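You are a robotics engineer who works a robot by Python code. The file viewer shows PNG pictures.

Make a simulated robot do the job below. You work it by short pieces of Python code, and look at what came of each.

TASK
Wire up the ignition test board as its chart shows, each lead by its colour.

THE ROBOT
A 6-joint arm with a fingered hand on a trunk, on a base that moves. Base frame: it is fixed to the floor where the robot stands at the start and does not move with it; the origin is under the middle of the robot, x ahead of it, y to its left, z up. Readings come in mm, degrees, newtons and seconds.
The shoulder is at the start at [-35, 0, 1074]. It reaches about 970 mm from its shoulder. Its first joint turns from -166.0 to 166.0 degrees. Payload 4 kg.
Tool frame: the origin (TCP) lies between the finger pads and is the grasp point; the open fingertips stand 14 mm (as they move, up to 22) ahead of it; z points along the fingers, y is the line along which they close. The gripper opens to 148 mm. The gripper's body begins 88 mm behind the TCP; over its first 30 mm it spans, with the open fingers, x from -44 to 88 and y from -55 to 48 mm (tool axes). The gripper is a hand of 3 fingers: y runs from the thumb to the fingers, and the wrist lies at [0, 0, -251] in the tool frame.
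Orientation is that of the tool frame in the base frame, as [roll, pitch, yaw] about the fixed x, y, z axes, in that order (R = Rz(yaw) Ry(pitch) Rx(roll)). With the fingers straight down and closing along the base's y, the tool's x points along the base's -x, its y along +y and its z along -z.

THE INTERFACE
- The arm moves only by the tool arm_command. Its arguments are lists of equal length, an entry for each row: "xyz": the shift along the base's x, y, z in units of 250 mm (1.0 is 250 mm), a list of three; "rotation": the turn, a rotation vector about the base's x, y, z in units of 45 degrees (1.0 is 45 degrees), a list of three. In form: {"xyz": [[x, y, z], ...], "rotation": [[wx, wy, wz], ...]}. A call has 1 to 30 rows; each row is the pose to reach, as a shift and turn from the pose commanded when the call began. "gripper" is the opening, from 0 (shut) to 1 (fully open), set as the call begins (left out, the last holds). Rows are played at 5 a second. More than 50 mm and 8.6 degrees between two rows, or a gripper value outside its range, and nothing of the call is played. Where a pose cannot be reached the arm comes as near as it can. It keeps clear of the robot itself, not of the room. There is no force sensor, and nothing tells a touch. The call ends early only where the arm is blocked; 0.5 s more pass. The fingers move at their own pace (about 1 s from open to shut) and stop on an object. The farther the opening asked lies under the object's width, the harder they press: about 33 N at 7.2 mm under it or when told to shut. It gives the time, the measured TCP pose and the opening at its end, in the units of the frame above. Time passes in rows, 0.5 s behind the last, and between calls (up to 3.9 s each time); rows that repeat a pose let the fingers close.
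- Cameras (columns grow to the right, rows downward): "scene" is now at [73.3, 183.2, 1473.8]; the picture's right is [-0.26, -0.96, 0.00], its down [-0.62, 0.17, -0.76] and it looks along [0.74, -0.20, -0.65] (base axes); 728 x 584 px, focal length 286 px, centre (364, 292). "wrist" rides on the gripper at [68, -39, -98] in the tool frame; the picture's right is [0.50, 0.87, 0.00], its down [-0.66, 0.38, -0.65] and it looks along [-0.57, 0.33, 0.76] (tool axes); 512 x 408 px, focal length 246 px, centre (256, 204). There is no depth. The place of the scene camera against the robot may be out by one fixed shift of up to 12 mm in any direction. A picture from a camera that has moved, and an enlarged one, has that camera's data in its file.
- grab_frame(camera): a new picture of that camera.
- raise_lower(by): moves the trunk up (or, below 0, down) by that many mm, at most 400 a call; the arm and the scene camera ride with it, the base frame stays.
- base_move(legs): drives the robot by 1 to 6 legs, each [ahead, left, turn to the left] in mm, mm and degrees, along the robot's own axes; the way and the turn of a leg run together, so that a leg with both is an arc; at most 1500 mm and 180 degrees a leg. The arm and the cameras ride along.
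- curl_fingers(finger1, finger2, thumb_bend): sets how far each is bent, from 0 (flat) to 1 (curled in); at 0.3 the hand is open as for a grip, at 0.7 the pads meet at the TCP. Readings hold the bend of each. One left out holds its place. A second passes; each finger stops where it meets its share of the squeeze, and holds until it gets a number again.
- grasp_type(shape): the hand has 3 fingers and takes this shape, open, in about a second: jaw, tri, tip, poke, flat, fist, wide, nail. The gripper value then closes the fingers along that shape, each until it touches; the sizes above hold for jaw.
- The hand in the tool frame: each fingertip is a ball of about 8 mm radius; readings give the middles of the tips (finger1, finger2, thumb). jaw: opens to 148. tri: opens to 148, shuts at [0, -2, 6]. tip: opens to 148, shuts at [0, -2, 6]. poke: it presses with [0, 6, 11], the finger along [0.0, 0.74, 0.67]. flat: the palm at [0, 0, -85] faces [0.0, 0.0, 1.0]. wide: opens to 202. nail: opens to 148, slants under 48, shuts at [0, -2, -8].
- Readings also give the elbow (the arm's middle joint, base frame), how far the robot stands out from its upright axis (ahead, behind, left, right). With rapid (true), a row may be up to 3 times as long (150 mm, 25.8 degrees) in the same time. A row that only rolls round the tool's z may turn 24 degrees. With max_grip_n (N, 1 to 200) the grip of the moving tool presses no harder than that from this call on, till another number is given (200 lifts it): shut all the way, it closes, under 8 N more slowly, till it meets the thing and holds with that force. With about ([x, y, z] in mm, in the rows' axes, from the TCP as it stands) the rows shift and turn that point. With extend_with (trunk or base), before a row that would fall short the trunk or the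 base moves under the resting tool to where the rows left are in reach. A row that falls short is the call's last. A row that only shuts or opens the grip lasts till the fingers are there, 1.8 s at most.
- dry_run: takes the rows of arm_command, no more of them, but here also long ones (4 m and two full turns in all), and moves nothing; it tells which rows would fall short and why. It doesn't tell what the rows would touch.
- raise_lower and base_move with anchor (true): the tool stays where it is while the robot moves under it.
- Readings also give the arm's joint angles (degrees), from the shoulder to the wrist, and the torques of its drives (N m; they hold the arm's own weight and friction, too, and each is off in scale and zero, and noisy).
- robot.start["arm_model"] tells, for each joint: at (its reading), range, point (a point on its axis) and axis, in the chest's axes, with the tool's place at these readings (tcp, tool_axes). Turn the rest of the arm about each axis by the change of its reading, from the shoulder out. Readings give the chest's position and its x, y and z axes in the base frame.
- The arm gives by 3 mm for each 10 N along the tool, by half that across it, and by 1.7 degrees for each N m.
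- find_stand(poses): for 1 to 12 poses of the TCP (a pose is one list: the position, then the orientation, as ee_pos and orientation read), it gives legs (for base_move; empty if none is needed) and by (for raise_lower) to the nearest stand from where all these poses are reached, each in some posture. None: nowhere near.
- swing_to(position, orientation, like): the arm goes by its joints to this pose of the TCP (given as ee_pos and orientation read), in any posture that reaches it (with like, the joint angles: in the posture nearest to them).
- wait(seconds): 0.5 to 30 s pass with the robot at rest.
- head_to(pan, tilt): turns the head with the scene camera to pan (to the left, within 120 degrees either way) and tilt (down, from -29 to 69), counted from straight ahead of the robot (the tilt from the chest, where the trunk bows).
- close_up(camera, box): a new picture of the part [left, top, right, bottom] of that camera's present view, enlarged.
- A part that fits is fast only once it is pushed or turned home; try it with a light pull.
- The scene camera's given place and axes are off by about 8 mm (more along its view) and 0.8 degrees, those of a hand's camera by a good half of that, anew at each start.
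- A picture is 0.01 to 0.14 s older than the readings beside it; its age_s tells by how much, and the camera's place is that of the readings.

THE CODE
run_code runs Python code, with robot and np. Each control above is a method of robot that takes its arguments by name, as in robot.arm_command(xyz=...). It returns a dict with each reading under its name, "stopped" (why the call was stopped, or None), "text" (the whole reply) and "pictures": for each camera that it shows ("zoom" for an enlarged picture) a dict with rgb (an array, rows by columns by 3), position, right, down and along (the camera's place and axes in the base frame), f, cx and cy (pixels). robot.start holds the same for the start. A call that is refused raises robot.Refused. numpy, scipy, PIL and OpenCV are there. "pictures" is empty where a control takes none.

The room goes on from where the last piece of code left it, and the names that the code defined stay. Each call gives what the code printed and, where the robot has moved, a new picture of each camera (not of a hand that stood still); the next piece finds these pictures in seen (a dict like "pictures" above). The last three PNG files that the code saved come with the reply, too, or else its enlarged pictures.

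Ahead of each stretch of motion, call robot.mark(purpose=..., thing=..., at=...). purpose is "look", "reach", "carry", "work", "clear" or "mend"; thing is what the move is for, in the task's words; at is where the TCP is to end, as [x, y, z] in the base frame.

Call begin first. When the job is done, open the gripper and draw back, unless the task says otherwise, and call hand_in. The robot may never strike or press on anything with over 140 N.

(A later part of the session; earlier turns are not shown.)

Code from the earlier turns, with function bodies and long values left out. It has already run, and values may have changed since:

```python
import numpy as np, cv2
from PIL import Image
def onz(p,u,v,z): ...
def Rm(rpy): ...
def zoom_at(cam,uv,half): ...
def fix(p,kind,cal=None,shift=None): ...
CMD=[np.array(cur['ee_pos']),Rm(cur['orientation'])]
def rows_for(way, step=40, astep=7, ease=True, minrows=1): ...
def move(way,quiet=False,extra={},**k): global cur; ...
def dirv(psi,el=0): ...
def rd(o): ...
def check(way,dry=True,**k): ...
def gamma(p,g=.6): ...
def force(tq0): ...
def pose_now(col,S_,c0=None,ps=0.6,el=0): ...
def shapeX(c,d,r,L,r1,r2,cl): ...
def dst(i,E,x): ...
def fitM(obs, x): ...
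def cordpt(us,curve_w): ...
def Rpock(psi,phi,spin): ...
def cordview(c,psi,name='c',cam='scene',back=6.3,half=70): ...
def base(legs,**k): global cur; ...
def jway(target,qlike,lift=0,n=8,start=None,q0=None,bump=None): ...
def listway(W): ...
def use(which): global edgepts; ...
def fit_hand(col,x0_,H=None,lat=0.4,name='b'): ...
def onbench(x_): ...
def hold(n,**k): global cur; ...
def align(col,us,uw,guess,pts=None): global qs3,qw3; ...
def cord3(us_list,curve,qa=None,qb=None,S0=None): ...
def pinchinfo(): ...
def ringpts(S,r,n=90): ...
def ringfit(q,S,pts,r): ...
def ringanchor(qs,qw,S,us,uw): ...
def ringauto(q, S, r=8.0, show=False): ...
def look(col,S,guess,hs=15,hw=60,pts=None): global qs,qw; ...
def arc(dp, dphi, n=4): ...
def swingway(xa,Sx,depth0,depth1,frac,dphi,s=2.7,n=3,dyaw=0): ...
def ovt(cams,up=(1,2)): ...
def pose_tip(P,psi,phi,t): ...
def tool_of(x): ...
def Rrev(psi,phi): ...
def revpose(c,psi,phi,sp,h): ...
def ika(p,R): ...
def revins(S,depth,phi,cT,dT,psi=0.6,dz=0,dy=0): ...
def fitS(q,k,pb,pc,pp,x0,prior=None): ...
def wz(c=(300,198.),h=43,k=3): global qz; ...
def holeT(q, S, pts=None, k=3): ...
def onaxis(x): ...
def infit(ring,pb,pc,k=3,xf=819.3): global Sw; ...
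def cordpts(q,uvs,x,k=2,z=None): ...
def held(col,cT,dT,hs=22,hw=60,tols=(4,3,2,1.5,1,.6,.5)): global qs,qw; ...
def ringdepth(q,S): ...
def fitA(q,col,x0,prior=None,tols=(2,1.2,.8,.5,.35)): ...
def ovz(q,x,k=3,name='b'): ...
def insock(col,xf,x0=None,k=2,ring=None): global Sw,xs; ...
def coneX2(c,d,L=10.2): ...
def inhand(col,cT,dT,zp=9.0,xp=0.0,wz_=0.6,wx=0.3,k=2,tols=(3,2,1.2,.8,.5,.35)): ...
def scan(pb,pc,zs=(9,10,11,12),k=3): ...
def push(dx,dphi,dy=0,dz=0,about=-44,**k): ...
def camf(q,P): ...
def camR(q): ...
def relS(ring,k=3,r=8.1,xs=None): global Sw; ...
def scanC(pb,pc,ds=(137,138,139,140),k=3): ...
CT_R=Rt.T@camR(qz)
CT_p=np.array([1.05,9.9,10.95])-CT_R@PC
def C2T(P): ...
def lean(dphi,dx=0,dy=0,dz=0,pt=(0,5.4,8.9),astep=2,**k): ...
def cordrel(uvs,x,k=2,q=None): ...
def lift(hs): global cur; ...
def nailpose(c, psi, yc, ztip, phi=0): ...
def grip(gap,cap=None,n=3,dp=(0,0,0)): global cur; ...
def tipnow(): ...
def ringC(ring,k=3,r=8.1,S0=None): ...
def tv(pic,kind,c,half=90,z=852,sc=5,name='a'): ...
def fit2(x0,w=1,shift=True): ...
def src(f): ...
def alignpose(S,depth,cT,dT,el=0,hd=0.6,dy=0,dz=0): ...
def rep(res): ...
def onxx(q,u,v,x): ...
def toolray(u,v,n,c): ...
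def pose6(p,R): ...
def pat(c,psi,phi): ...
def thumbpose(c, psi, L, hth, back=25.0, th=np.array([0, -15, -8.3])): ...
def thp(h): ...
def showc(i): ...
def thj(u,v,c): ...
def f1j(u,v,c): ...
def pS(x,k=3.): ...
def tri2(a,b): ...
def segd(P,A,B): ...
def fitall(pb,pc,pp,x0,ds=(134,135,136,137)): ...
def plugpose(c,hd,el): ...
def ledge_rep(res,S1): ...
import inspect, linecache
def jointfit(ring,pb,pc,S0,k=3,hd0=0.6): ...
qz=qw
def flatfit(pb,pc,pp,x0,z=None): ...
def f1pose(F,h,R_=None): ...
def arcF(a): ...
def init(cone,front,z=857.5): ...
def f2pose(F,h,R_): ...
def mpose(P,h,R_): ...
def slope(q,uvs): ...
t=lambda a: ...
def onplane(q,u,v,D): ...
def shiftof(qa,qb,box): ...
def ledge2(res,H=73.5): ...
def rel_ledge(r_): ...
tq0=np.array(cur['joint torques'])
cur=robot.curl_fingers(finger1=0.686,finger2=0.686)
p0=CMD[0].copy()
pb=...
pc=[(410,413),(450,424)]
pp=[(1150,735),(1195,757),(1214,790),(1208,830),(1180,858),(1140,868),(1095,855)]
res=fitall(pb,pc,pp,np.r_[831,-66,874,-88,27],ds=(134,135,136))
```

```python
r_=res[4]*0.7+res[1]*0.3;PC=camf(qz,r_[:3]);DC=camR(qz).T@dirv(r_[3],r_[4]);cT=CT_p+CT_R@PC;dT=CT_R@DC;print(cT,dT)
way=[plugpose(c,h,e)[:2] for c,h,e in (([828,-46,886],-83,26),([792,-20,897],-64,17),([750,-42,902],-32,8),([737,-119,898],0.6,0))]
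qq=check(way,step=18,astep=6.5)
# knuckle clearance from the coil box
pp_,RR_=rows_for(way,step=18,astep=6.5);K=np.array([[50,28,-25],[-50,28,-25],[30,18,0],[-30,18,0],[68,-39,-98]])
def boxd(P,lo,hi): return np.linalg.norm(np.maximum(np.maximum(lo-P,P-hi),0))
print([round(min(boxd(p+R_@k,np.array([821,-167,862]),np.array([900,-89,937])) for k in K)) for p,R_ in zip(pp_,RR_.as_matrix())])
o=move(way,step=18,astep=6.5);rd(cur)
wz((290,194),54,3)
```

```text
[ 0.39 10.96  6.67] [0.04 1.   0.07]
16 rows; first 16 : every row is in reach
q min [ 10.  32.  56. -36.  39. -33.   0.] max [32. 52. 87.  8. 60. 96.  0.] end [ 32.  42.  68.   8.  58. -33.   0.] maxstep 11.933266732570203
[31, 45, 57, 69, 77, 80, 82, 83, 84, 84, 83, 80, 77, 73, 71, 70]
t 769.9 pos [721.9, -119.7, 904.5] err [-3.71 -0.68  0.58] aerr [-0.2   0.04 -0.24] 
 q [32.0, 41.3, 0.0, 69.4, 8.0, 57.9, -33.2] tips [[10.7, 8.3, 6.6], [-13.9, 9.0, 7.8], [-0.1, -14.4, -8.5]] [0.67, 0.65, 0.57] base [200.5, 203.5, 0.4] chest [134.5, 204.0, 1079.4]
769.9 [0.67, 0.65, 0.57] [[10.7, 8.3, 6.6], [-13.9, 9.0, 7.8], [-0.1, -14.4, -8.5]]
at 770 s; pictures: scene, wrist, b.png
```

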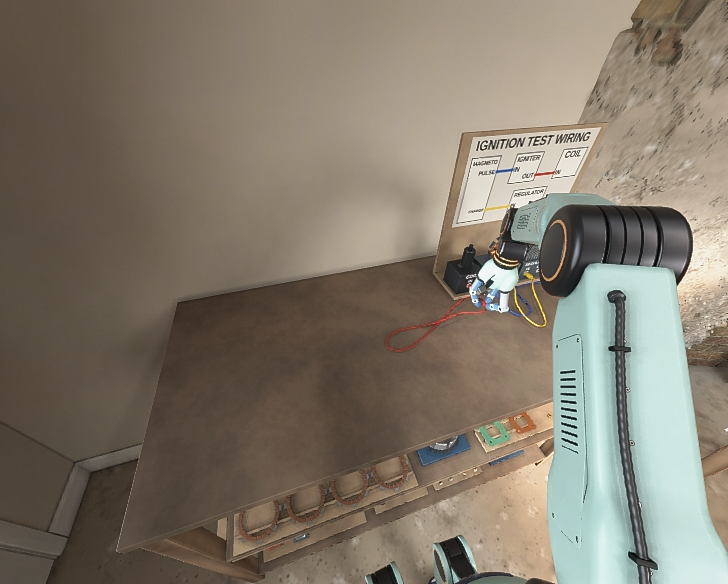

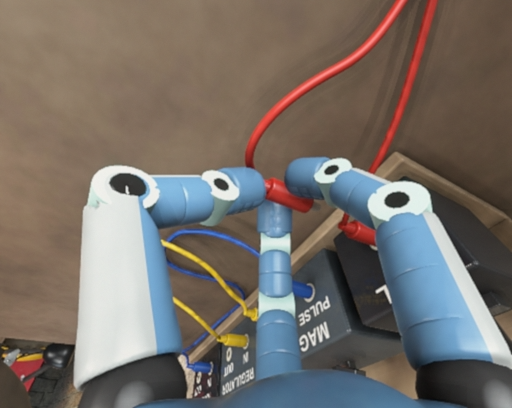

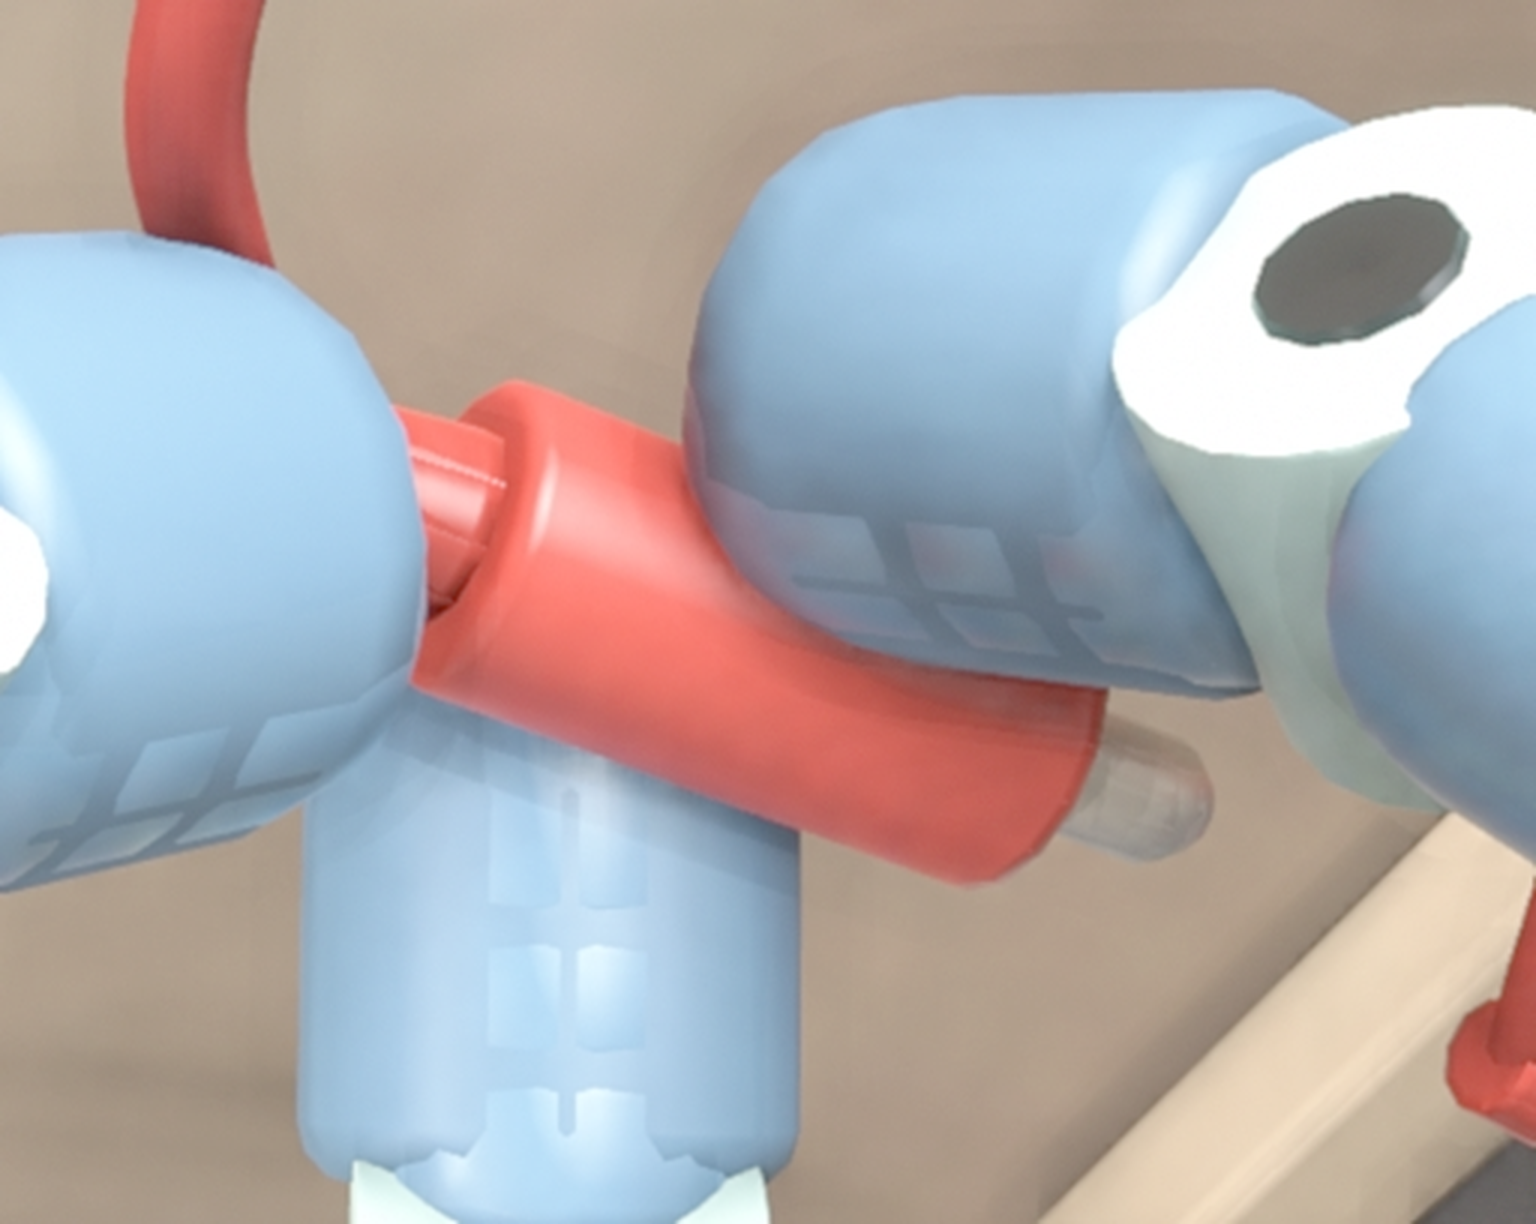

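```python
robot.mark(purpose='carry',thing='red lead, second plug to IGNITER OUT',at=[float(a) for a in CMD[0]+[-1,-398,0]])
o=base([[-4,-398,0]]);rd(cur)
qz_prev=qz;wz((290,194),54,3)
qs=fix(zoom_at('scene',np.array([420,310.]),130),'scene');Image.fromarray(gamma(qs)).resize((1456,1168),Image.LANCZOS).save('a.png')
```

```text
stopped None base [ 201.  -193.1    0.1] ee [721.7, -516.9, 903.2] err [-2.71  1.46 -0.72] aerr [-0.1   0.04  0.16] [32.0, 41.3, 0.0, 69.3, 8.0, 58.0, -33.2] [132.4, -194.1, 1078.8]
773.9 [0.67, 0.65, 0.57] [[11.1, 8.0, 5.4], [-13.9, 9.0, 7.8], [-0.1, -14.4, -8.5]]
at 775 s; pictures: scene, wrist, b.png, a.png
```

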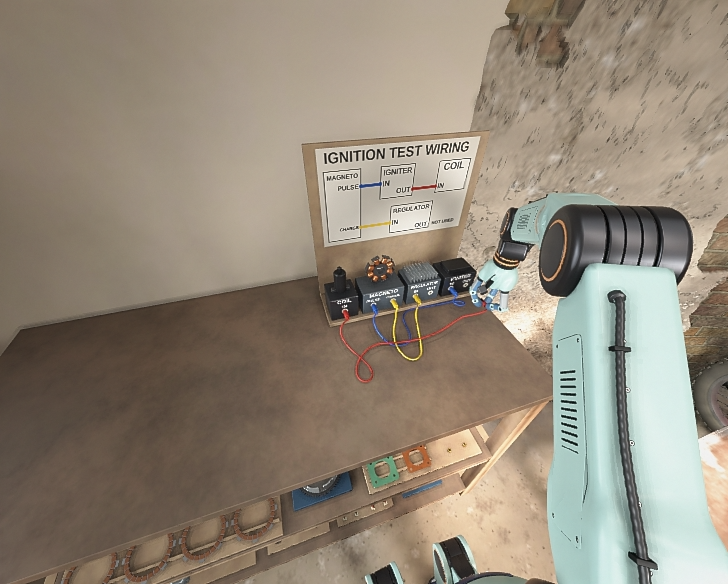

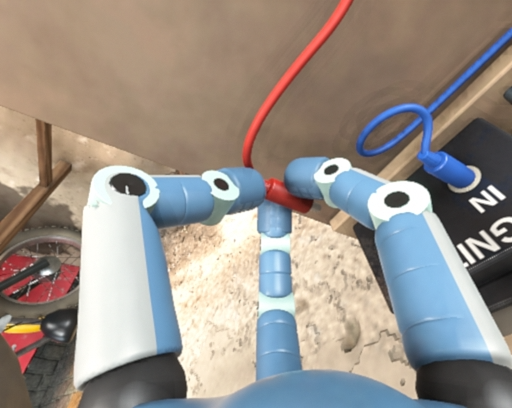

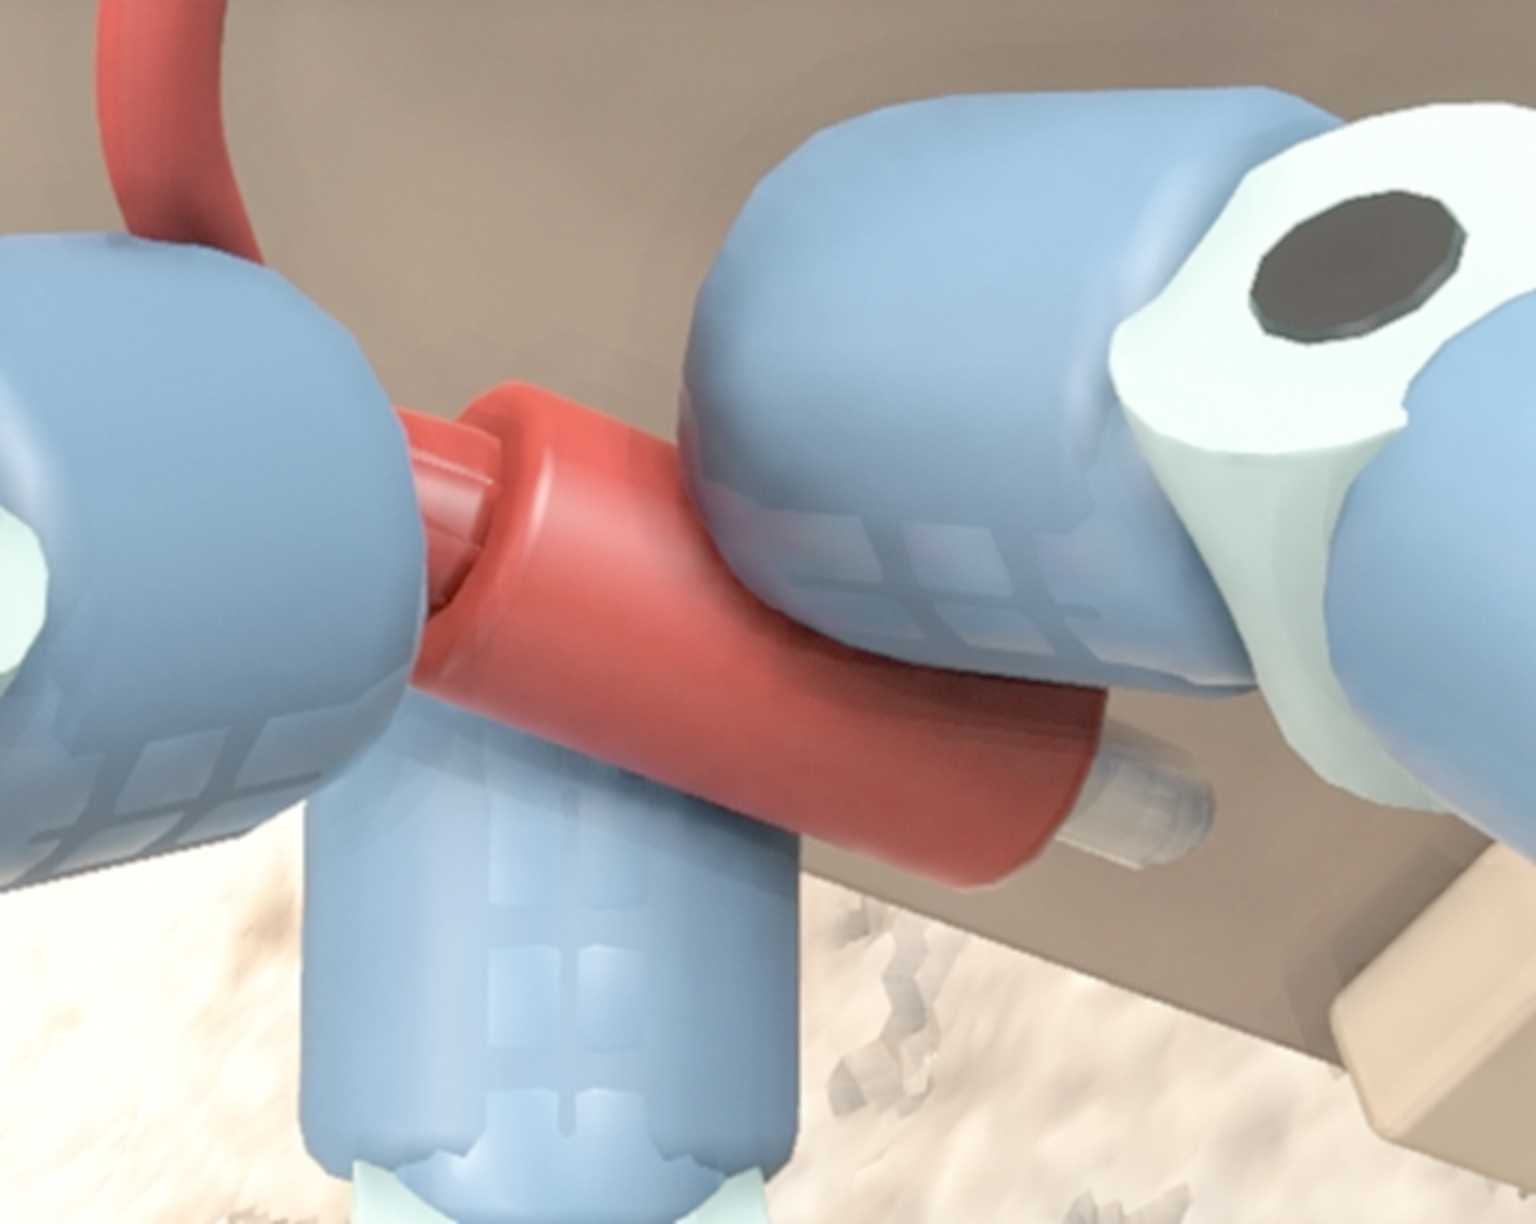

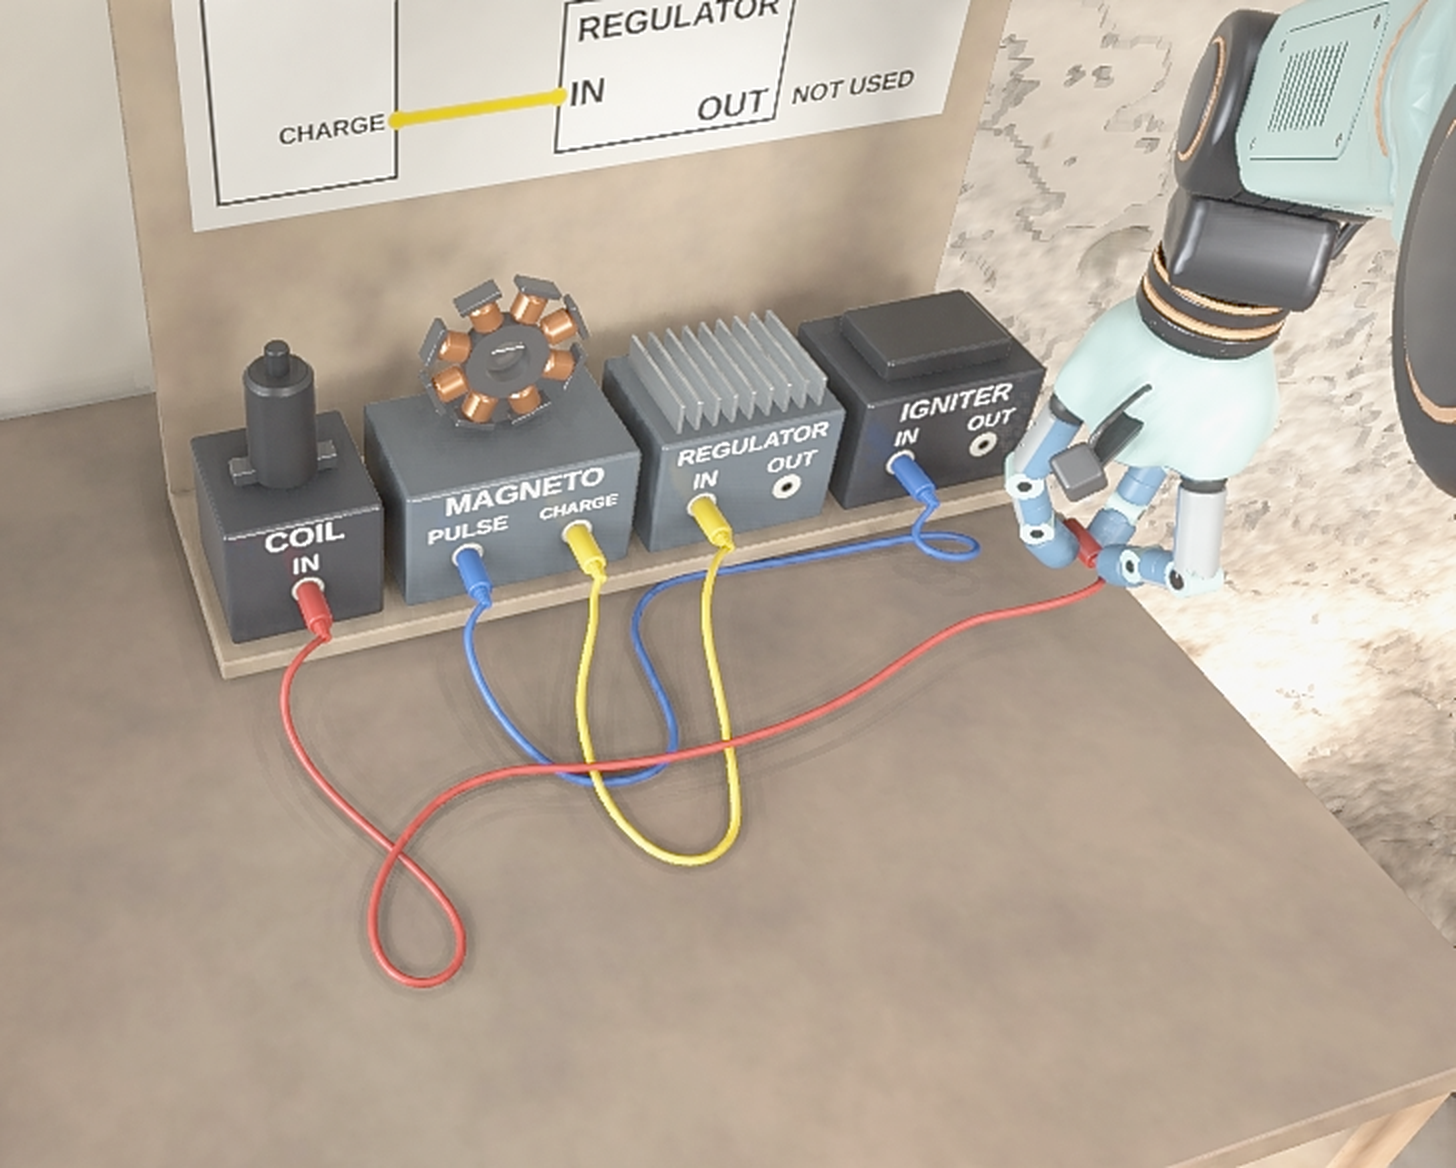

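```python
pb=[(463,411),(487,390),(513,381),(545,389),(610,417),(665,441),(1106,700),(1098,745),(1080,792),(1055,838),(1025,868),(990,885),(960,887),(880,860),(780,823),(660,778),(540,732),(430,691)]
pc=[(405,409),(445,419)]
pp=[(1140,730),(1190,755),(1213,790),(1210,828),(1183,858),(1145,868),(1095,852)]
x0=np.r_[np.array(cur['ee_pos'])+Rm(cur['orientation'])@cT,0,0]
res=fitall(pb,pc,pp,x0,ds=(134,135,136))
nrm=np.array([0.5,-0.866,0])
fw=fix(seen['wrist'],'wrist')
DIP1=toolray(331,170,nrm,9.5)-9.5*nrm;PIP1=toolray(396,200,nrm,11)-11*nrm;print(DIP1,PIP1)
qs4=fix(zoom_at('scene',np.array([460,286.]),20),'scene');Image.fromarray(gamma(qs4)).resize((1456,1168),Image.LANCZOS).save('a.png')
qh=fix(zoom_at('wrist',np.array([448,172.]),50),'wrist');Image.fromarray(gamma(qh)).resize((1536,1224),Image.LANCZOS).save('c.png')
```

```text
None 7 [ 731.4 -516.   899.6    1.8    1.9] 0.22 depth 135.6 tool [0.6 9.9 6.1] yaw 3.7 pitch 1.8 z@y6 6.0 tip [ 753.6 -515.3  900.3]
None 0 [ 731.7 -516.3  899.1    3.5    3.8] 0.05 depth 136.3 tool [ 0.3 10.2  6.7] yaw 5.5 pitch -0.2 z@y6 6.7 tip [ 753.8 -514.9  900.6]
134 0 [ 730.7 -515.2  900.7    0.7   -0.8] 0.101 depth 134.1 tool [1.4 9.3 5. ] yaw 2.6 pitch 4.4 z@y6 4.7 tip [ 752.9 -514.9  900.4]
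135 0 [ 731.2 -515.7  900.     1.8    1.1] 0.071 depth 135.0 tool [0.9 9.7 5.7] yaw 3.8 pitch 2.5 z@y6 5.6 tip [ 753.4 -515.   900.4]
136 0 [ 731.6 -516.2  899.3    3.1    3.2] 0.05 depth 136.0 tool [ 0.5 10.1  6.5] yaw 5.1 pitch 0.4 z@y6 6.5 tip [ 753.7 -514.9  900.5]
[ 27.35  15.79 -11.43] [ 39.64  22.89 -41.18]
at 778 s; pictures: a.png, c.png
```

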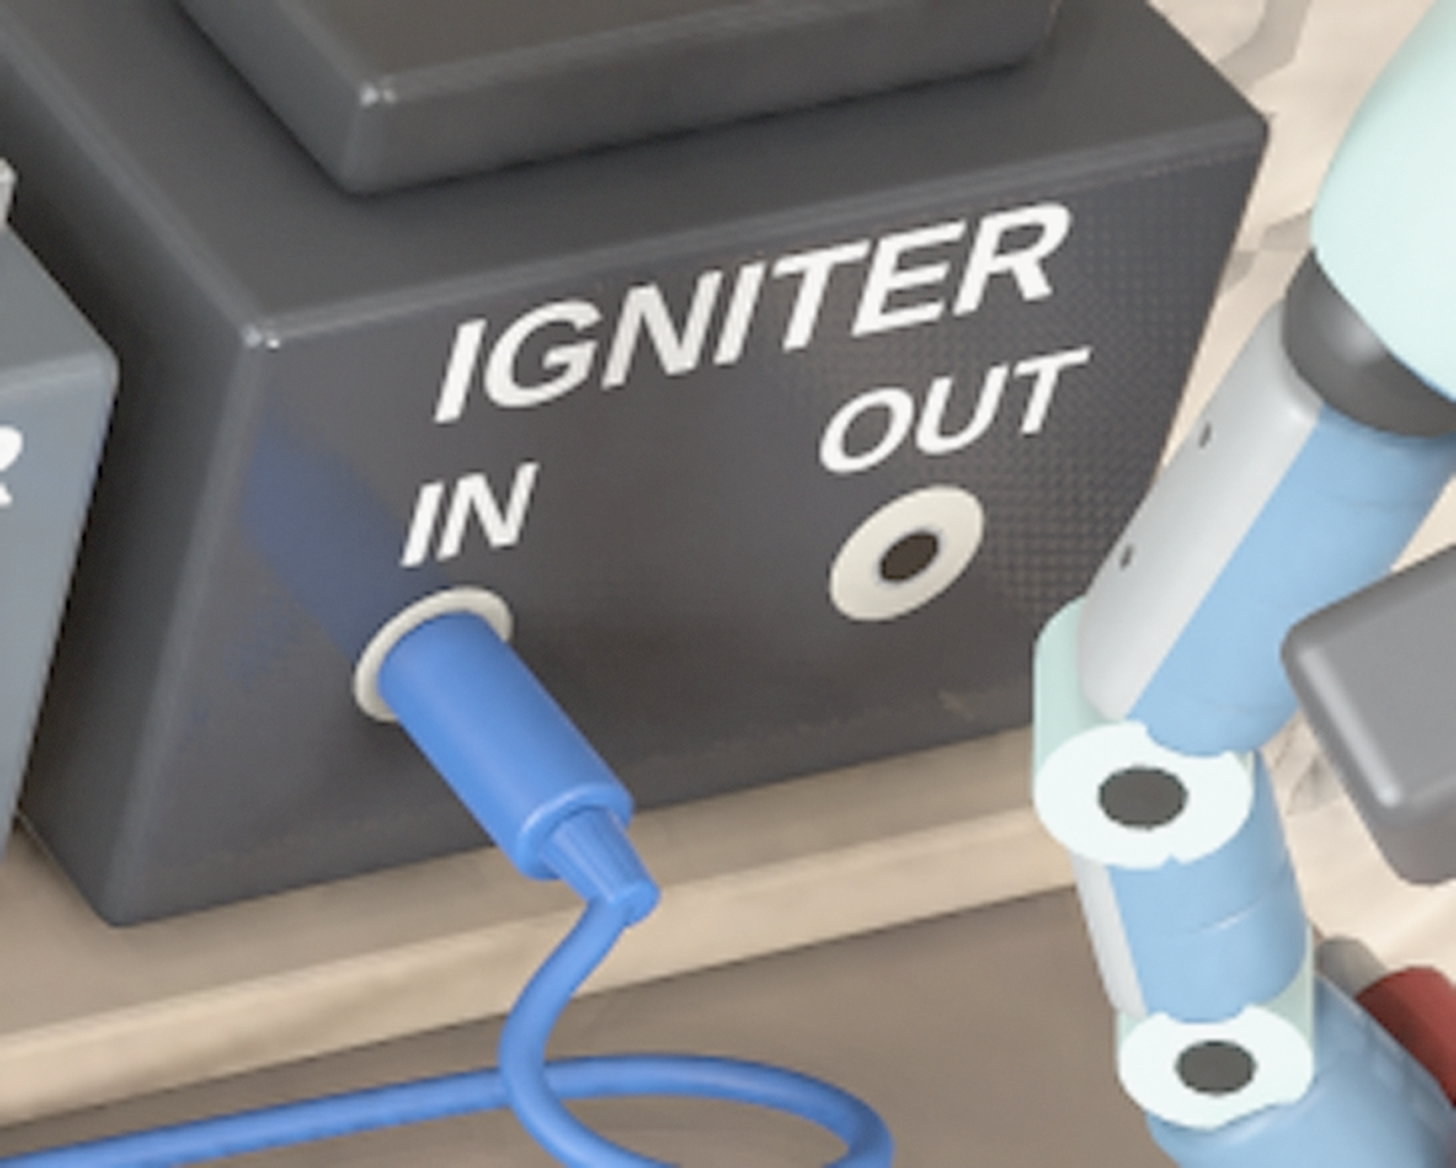

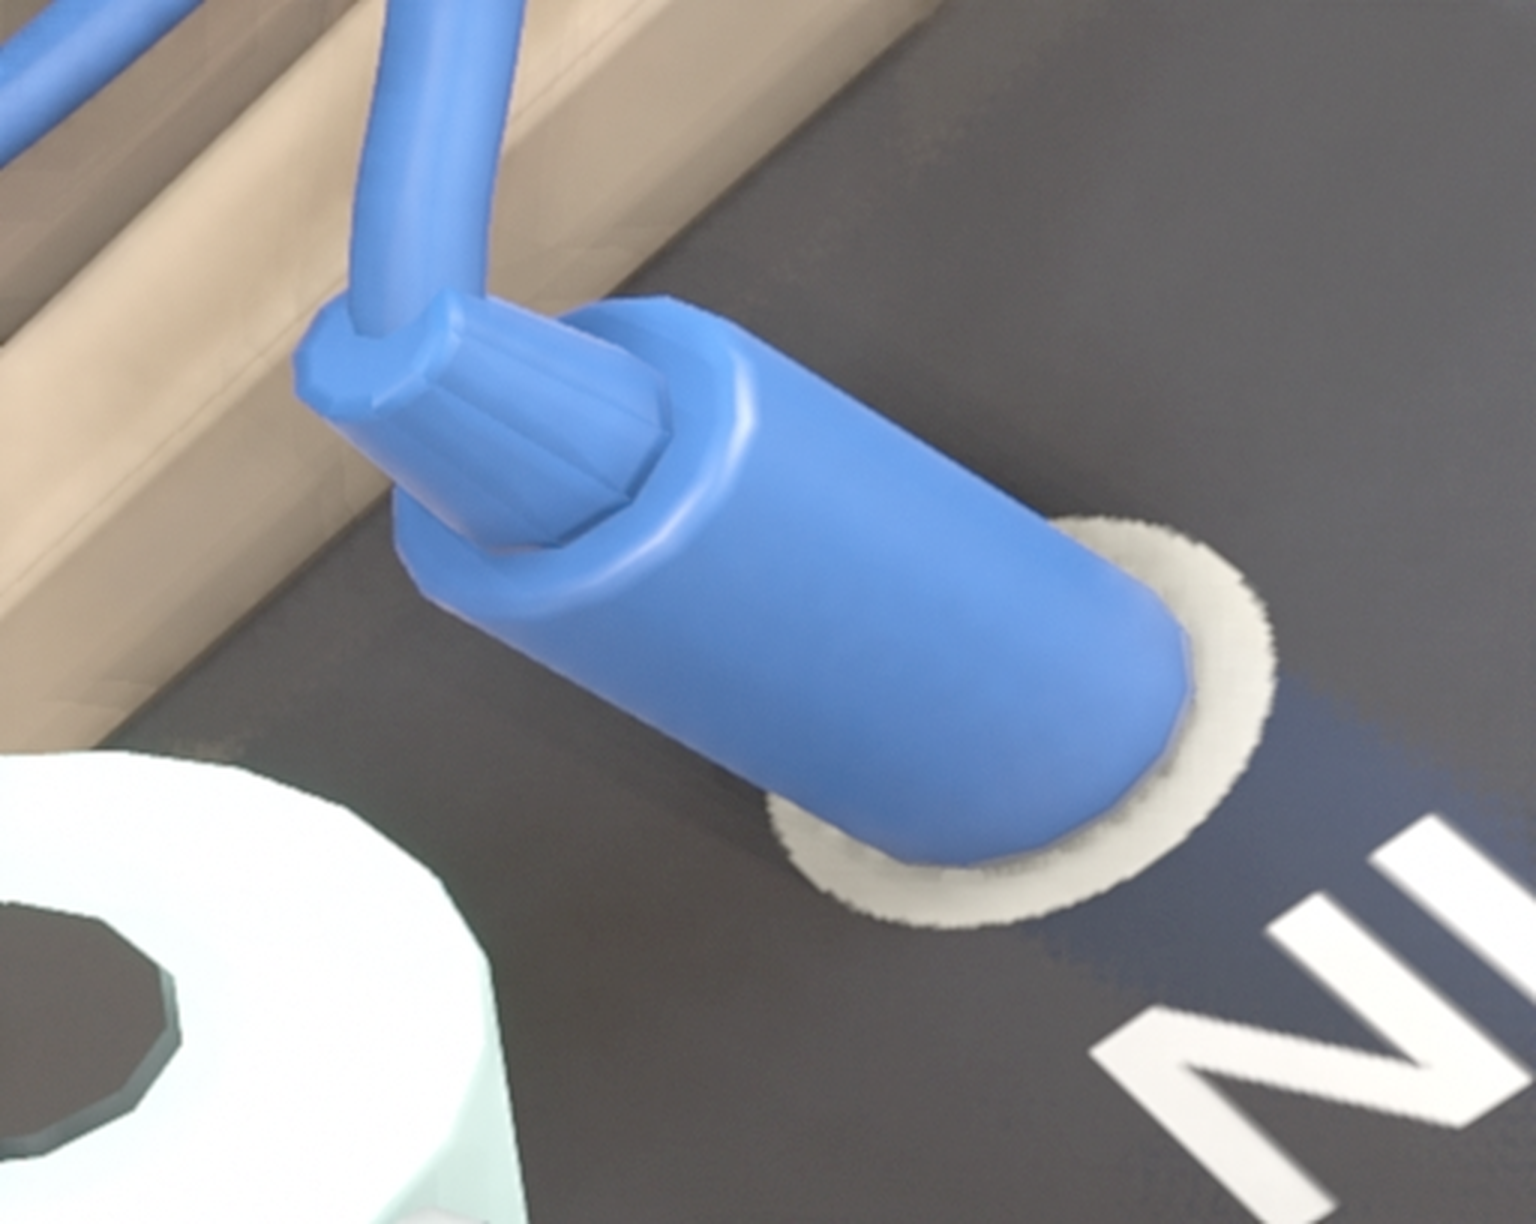

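```python
qz_keep=qz;res_keep=res
qz=qh;Sw=np.array([818.,-466,891.5])
ring=[(766,800),(780,845),(820,892),(880,920),(950,930),(1030,920),(1110,890),(1185,840),(1240,775),(1272,705),(1275,640),(1250,585),(1205,543),(1140,520),(1075,517)]
pbI=[(570,312),(620,298),(668,296),(735,326),(850,395),(980,475),(1100,550),(1160,595),(1188,640),(1193,695),(1165,755),(1110,810),(1040,850),(970,868),(905,862),(800,807),(660,728),(520,650),(425,593),(396,550),(394,495)]
pcI=[(335,296),(303,335),(292,368),(303,400),(350,440),(495,298),(535,314)]
xI=jointfit(ring,pbI,pcI,np.array([818.,-466,891.5]))
Sf,S1=ringC(ring);SinC=CMD[0]+CMD[1]@C2T(xI[:3]);print('IN cmd',SinC,CMD[0]+CMD[1]@C2T(S1))
qz=qz_keep
a=onz(qs4,433/2,653/2,891.5);b=onz(qs4,907/2,553/2,891.5);print(a,b,b-a)
Sw=xI[:3]+(b-a);print(Sw,SinC+(b-a),CMD[0]-cur['ee_pos'])
```

```text
S [ 817.9 -464.6  894.3] depth 8.86 hd/el [ 0.5 -0.3] rms 0.076
ring free [ 817.41 -464.57  894.64] 0.35 cam [117.72 -14.09 139.76] | on old depth [ 819.47 -464.75  893.38] cam [119.38 -14.15 141.52]
IN cmd [ 821.41 -466.58  893.72] [ 822.97 -466.76  892.82]
[ 820.22 -465.06  891.5 ] [ 820.51 -517.01  891.5 ] [  0.29 -51.95   0.  ]
[ 818.21 -516.52  894.28] [ 821.71 -518.54  893.72] [ 2.71 -1.46  0.72]
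at 778 s; pictures: none, as the robot has not moved
```

```python
r_=res[1]*0.6+res[0]*0.4;PC=camf(qz,r_[:3]);DC=camR(qz).T@dirv(r_[3],r_[4]);cT=CT_p+CT_R@PC;dT=CT_R@DC;print(cT,dT)
So=np.array([822.3,-518.5,892.0]);R=Rrev(-2.2,6.0);n=dirv(0.6)
pe=So-11*n-R@(cT+22.2*dT);print(pe,R@dT)
check([(pe,R)],step=12)
robot.mark(purpose='carry',thing='red lead, second plug to IGNITER OUT',at=[float(a) for a in pe])
o=move([(pe-18*n+[0,0,1.5],R),(pe,R)],step=10,astep=3);rd(cur);tq0=np.array(cur['joint torques'])
wz((296,196),54,3)
```

```text
[ 0.44 10.07  6.47] [0.08 1.   0.01]
[ 778.52 -519.64  895.3 ] [0.99 0.04 0.09]
6 rows; first 6 : every row is in reach
q min [ 30.  43.  53.   8.  59. -33.   0.] max [ 32.  50.  67.   8.  63. -30.   0.] end [ 30.  50.  53.   8.  63. -30.   0.] maxstep 3.29451652587516
t 779.8 pos [775.4, -516.8, 895.5] err [-3.12  2.84  0.2 ] aerr [ 0.09 -0.3   0.1 ] 
 q [30.1, 49.0, 0.0, 55.4, 8.6, 61.9, -30.8] tips [[11.1, 8.0, 5.4], [-13.9, 9.0, 7.8], [-0.1, -14.4, -8.5]] [0.68, 0.65, 0.57] base [201.0, -192.9, 0.2] chest [132.3, -193.0, 1078.3]
779.8 [0.68, 0.65, 0.57] [[11.1, 8.0, 5.4], [-13.9, 9.0, 7.8], [-0.1, -14.4, -8.5]]
at 780 s; pictures: scene, wrist, b.png
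```

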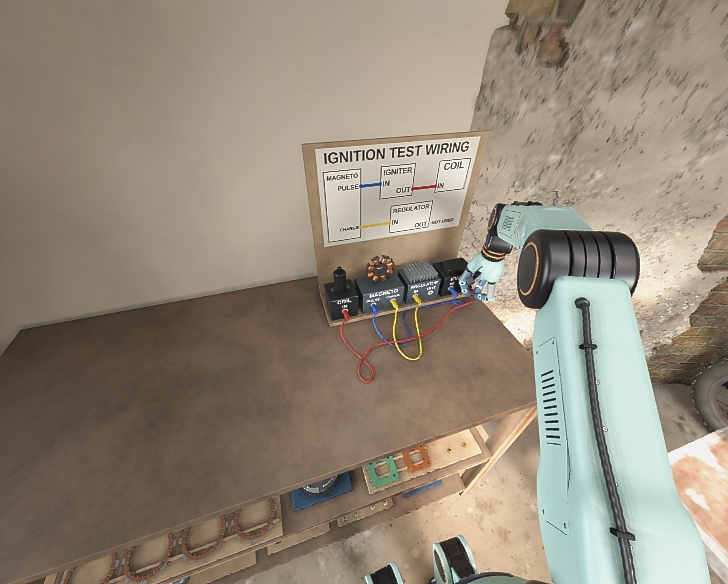

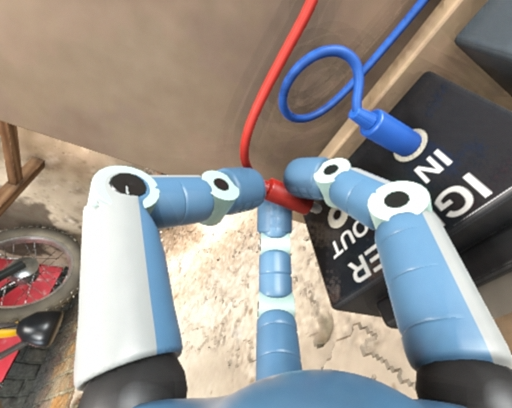

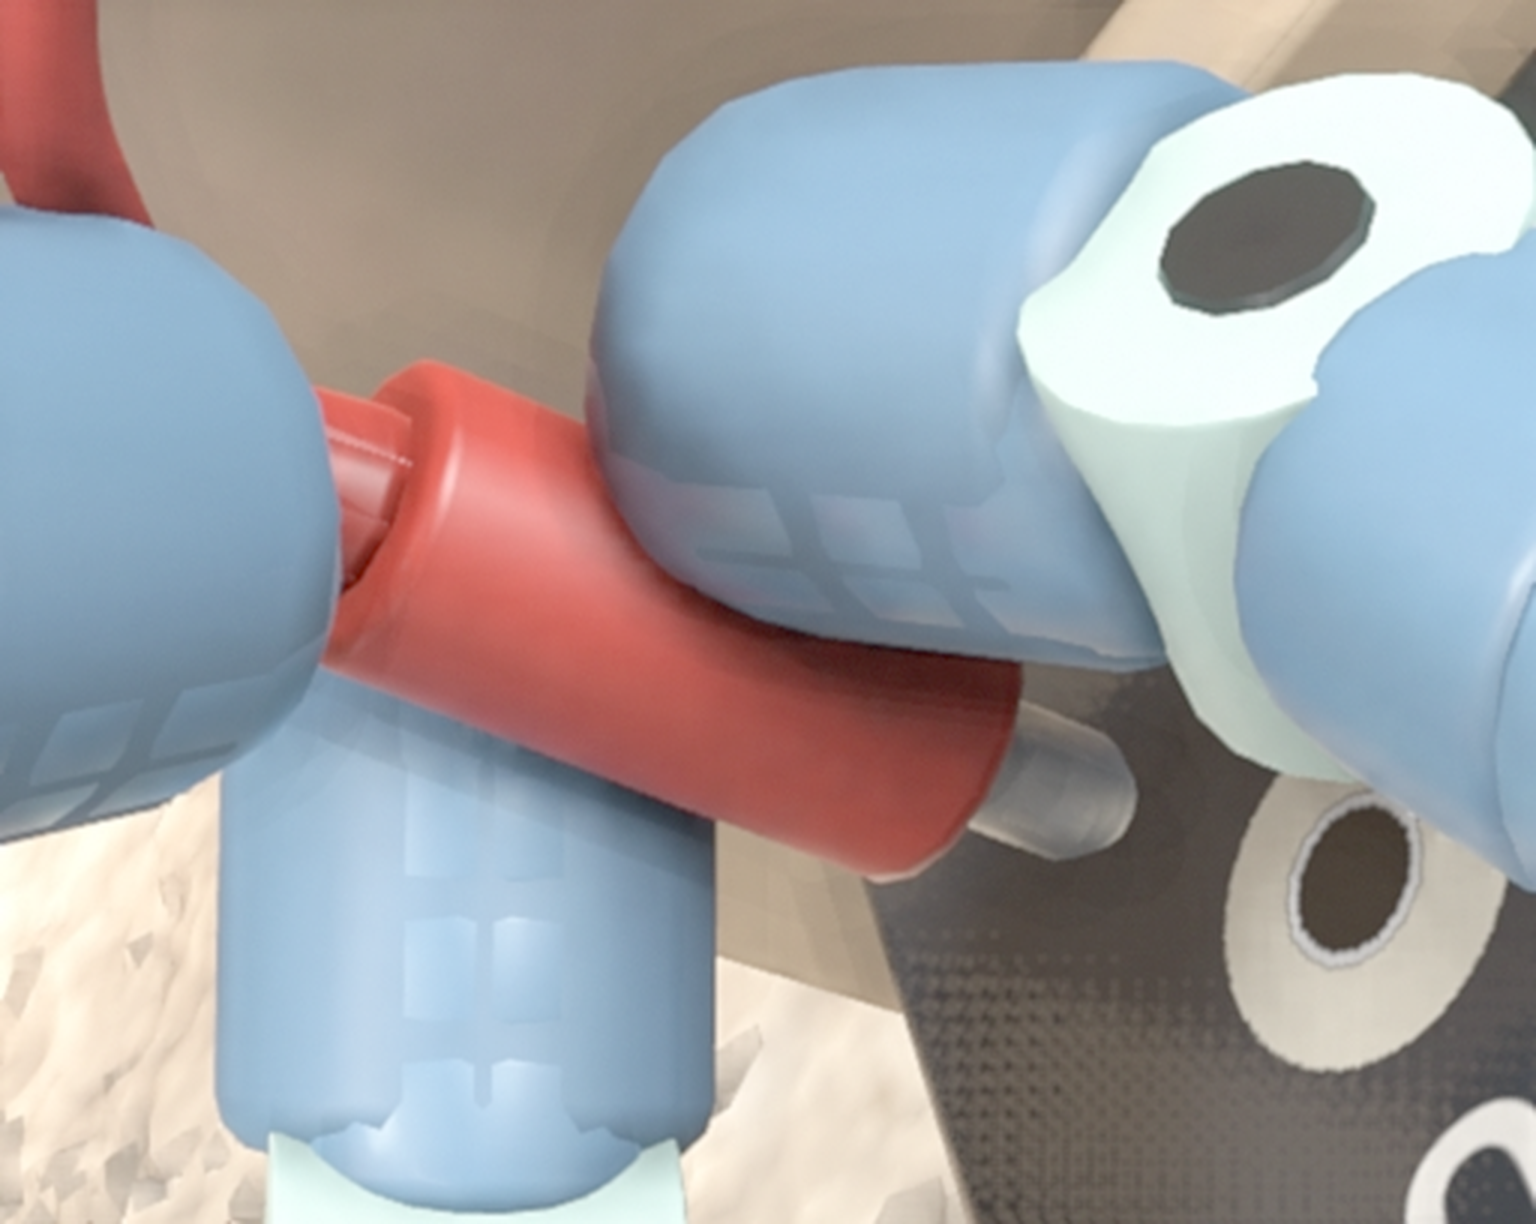

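```python
ring=[(1275,782),(1248,825),(1230,875),(1224,930),(1232,990),(1258,1038),(1295,1064),(1335,1072),(1385,1058),(1435,1015),(1475,955),(1500,895)]
pb=[(378,392),(402,369),(428,360),(460,369),(520,396),(575,422),(1021,675),(1016,720),(998,770),(972,820),(940,856),(905,878),(875,880),(800,850),(700,811),(580,764),(460,715),(340,671)]
pc=[(320,388),(360,398)]
pp=[(1040,706),(1100,730),(1130,768),(1136,805),(1118,840),(1075,858),(1040,854),(990,832)]
Sf,S1=ringC(ring)
x0=np.r_[np.array(cur['ee_pos'])+Rm(cur['orientation'])@cT,3,5]
res=fitall(pb,pc,pp,x0,ds=(135,136,137))
for r_ in res: print(r_[:3]+22.2*dirv(r_[3],r_[4])-Sf,r_[:3]+22.2*dirv(r_[3],r_[4])-S1)
print('S CMD',CMD[0]+CMD[1]@C2T(Sf),CMD[0]+CMD[1]@C2T(S1))
qz_keep=qz
qs4=fix(zoom_at('scene',np.array([470,290.]),16),'scene');Image.fromarray(gamma(qs4)).resize((1456,1168),Image.LANCZOS).save('a.png')
qh=fix(zoom_at('wrist',np.array([392,136.]),54),'wrist');Image.fromarray(gamma(qh)).resize((1536,1224),Image.LANCZOS).save('c.png')
```

```text
ring free [ 821.62 -516.34  891.09] 0.47 cam [ 48.92   6.68 147.81] | on old depth [ 818.9  -514.39  893.55] cam [ 47.68   6.29 143.86]
None 8 [ 786.2 -516.9  890.3    2.5    6.6] 0.281 depth 135.0 tool [0.5 9.8 5.4] yaw 4.5 pitch -0.5 z@y6 5.4 tip [ 808.2 -516.   892.9]
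None 0 [ 786.7 -517.4  889.5    4.4    9.3] 0.055 depth 136.1 tool [ 0.1 10.2  6.2] yaw 6.3 pitch -3.2 z@y6 6.5 tip [ 808.6 -515.8  893.1]
135 0 [ 786.2 -516.9  890.3    2.7    6.7] 0.073 depth 135.0 tool [0.5 9.8 5.4] yaw 4.7 pitch -0.6 z@y6 5.5 tip [ 808.3 -515.9  892.9]
136 0 [ 786.7 -517.4  889.6    4.2    9.1] 0.054 depth 136.0 tool [ 0.1 10.2  6.2] yaw 6.2 pitch -3.0 z@y6 6.4 tip [ 808.6 -515.8  893.1]
137 0 [ 787.2 -517.8  888.9    5.3   10.8] 0.073 depth 136.9 tool [-0.4 10.6  6.9] yaw 7.2 pitch -4.7 z@y6 7.3 tip [ 808.9 -515.8  893.1]
[-13.38   0.37   1.77] [-10.66  -1.58  -0.7 ]
[-13.04   0.58   2.03] [-10.32  -1.37  -0.44]
[-13.37   0.47   1.8 ] [-10.65  -1.47  -0.67]
[-13.06   0.58   2.02] [-10.34  -1.37  -0.45]
[-12.73   0.49   1.99] [-10.01  -1.46  -0.47]
S CMD [ 824.23 -519.02  891.66] [ 821.52 -517.07  894.13]
at 780 s; pictures: a.png, c.png
```

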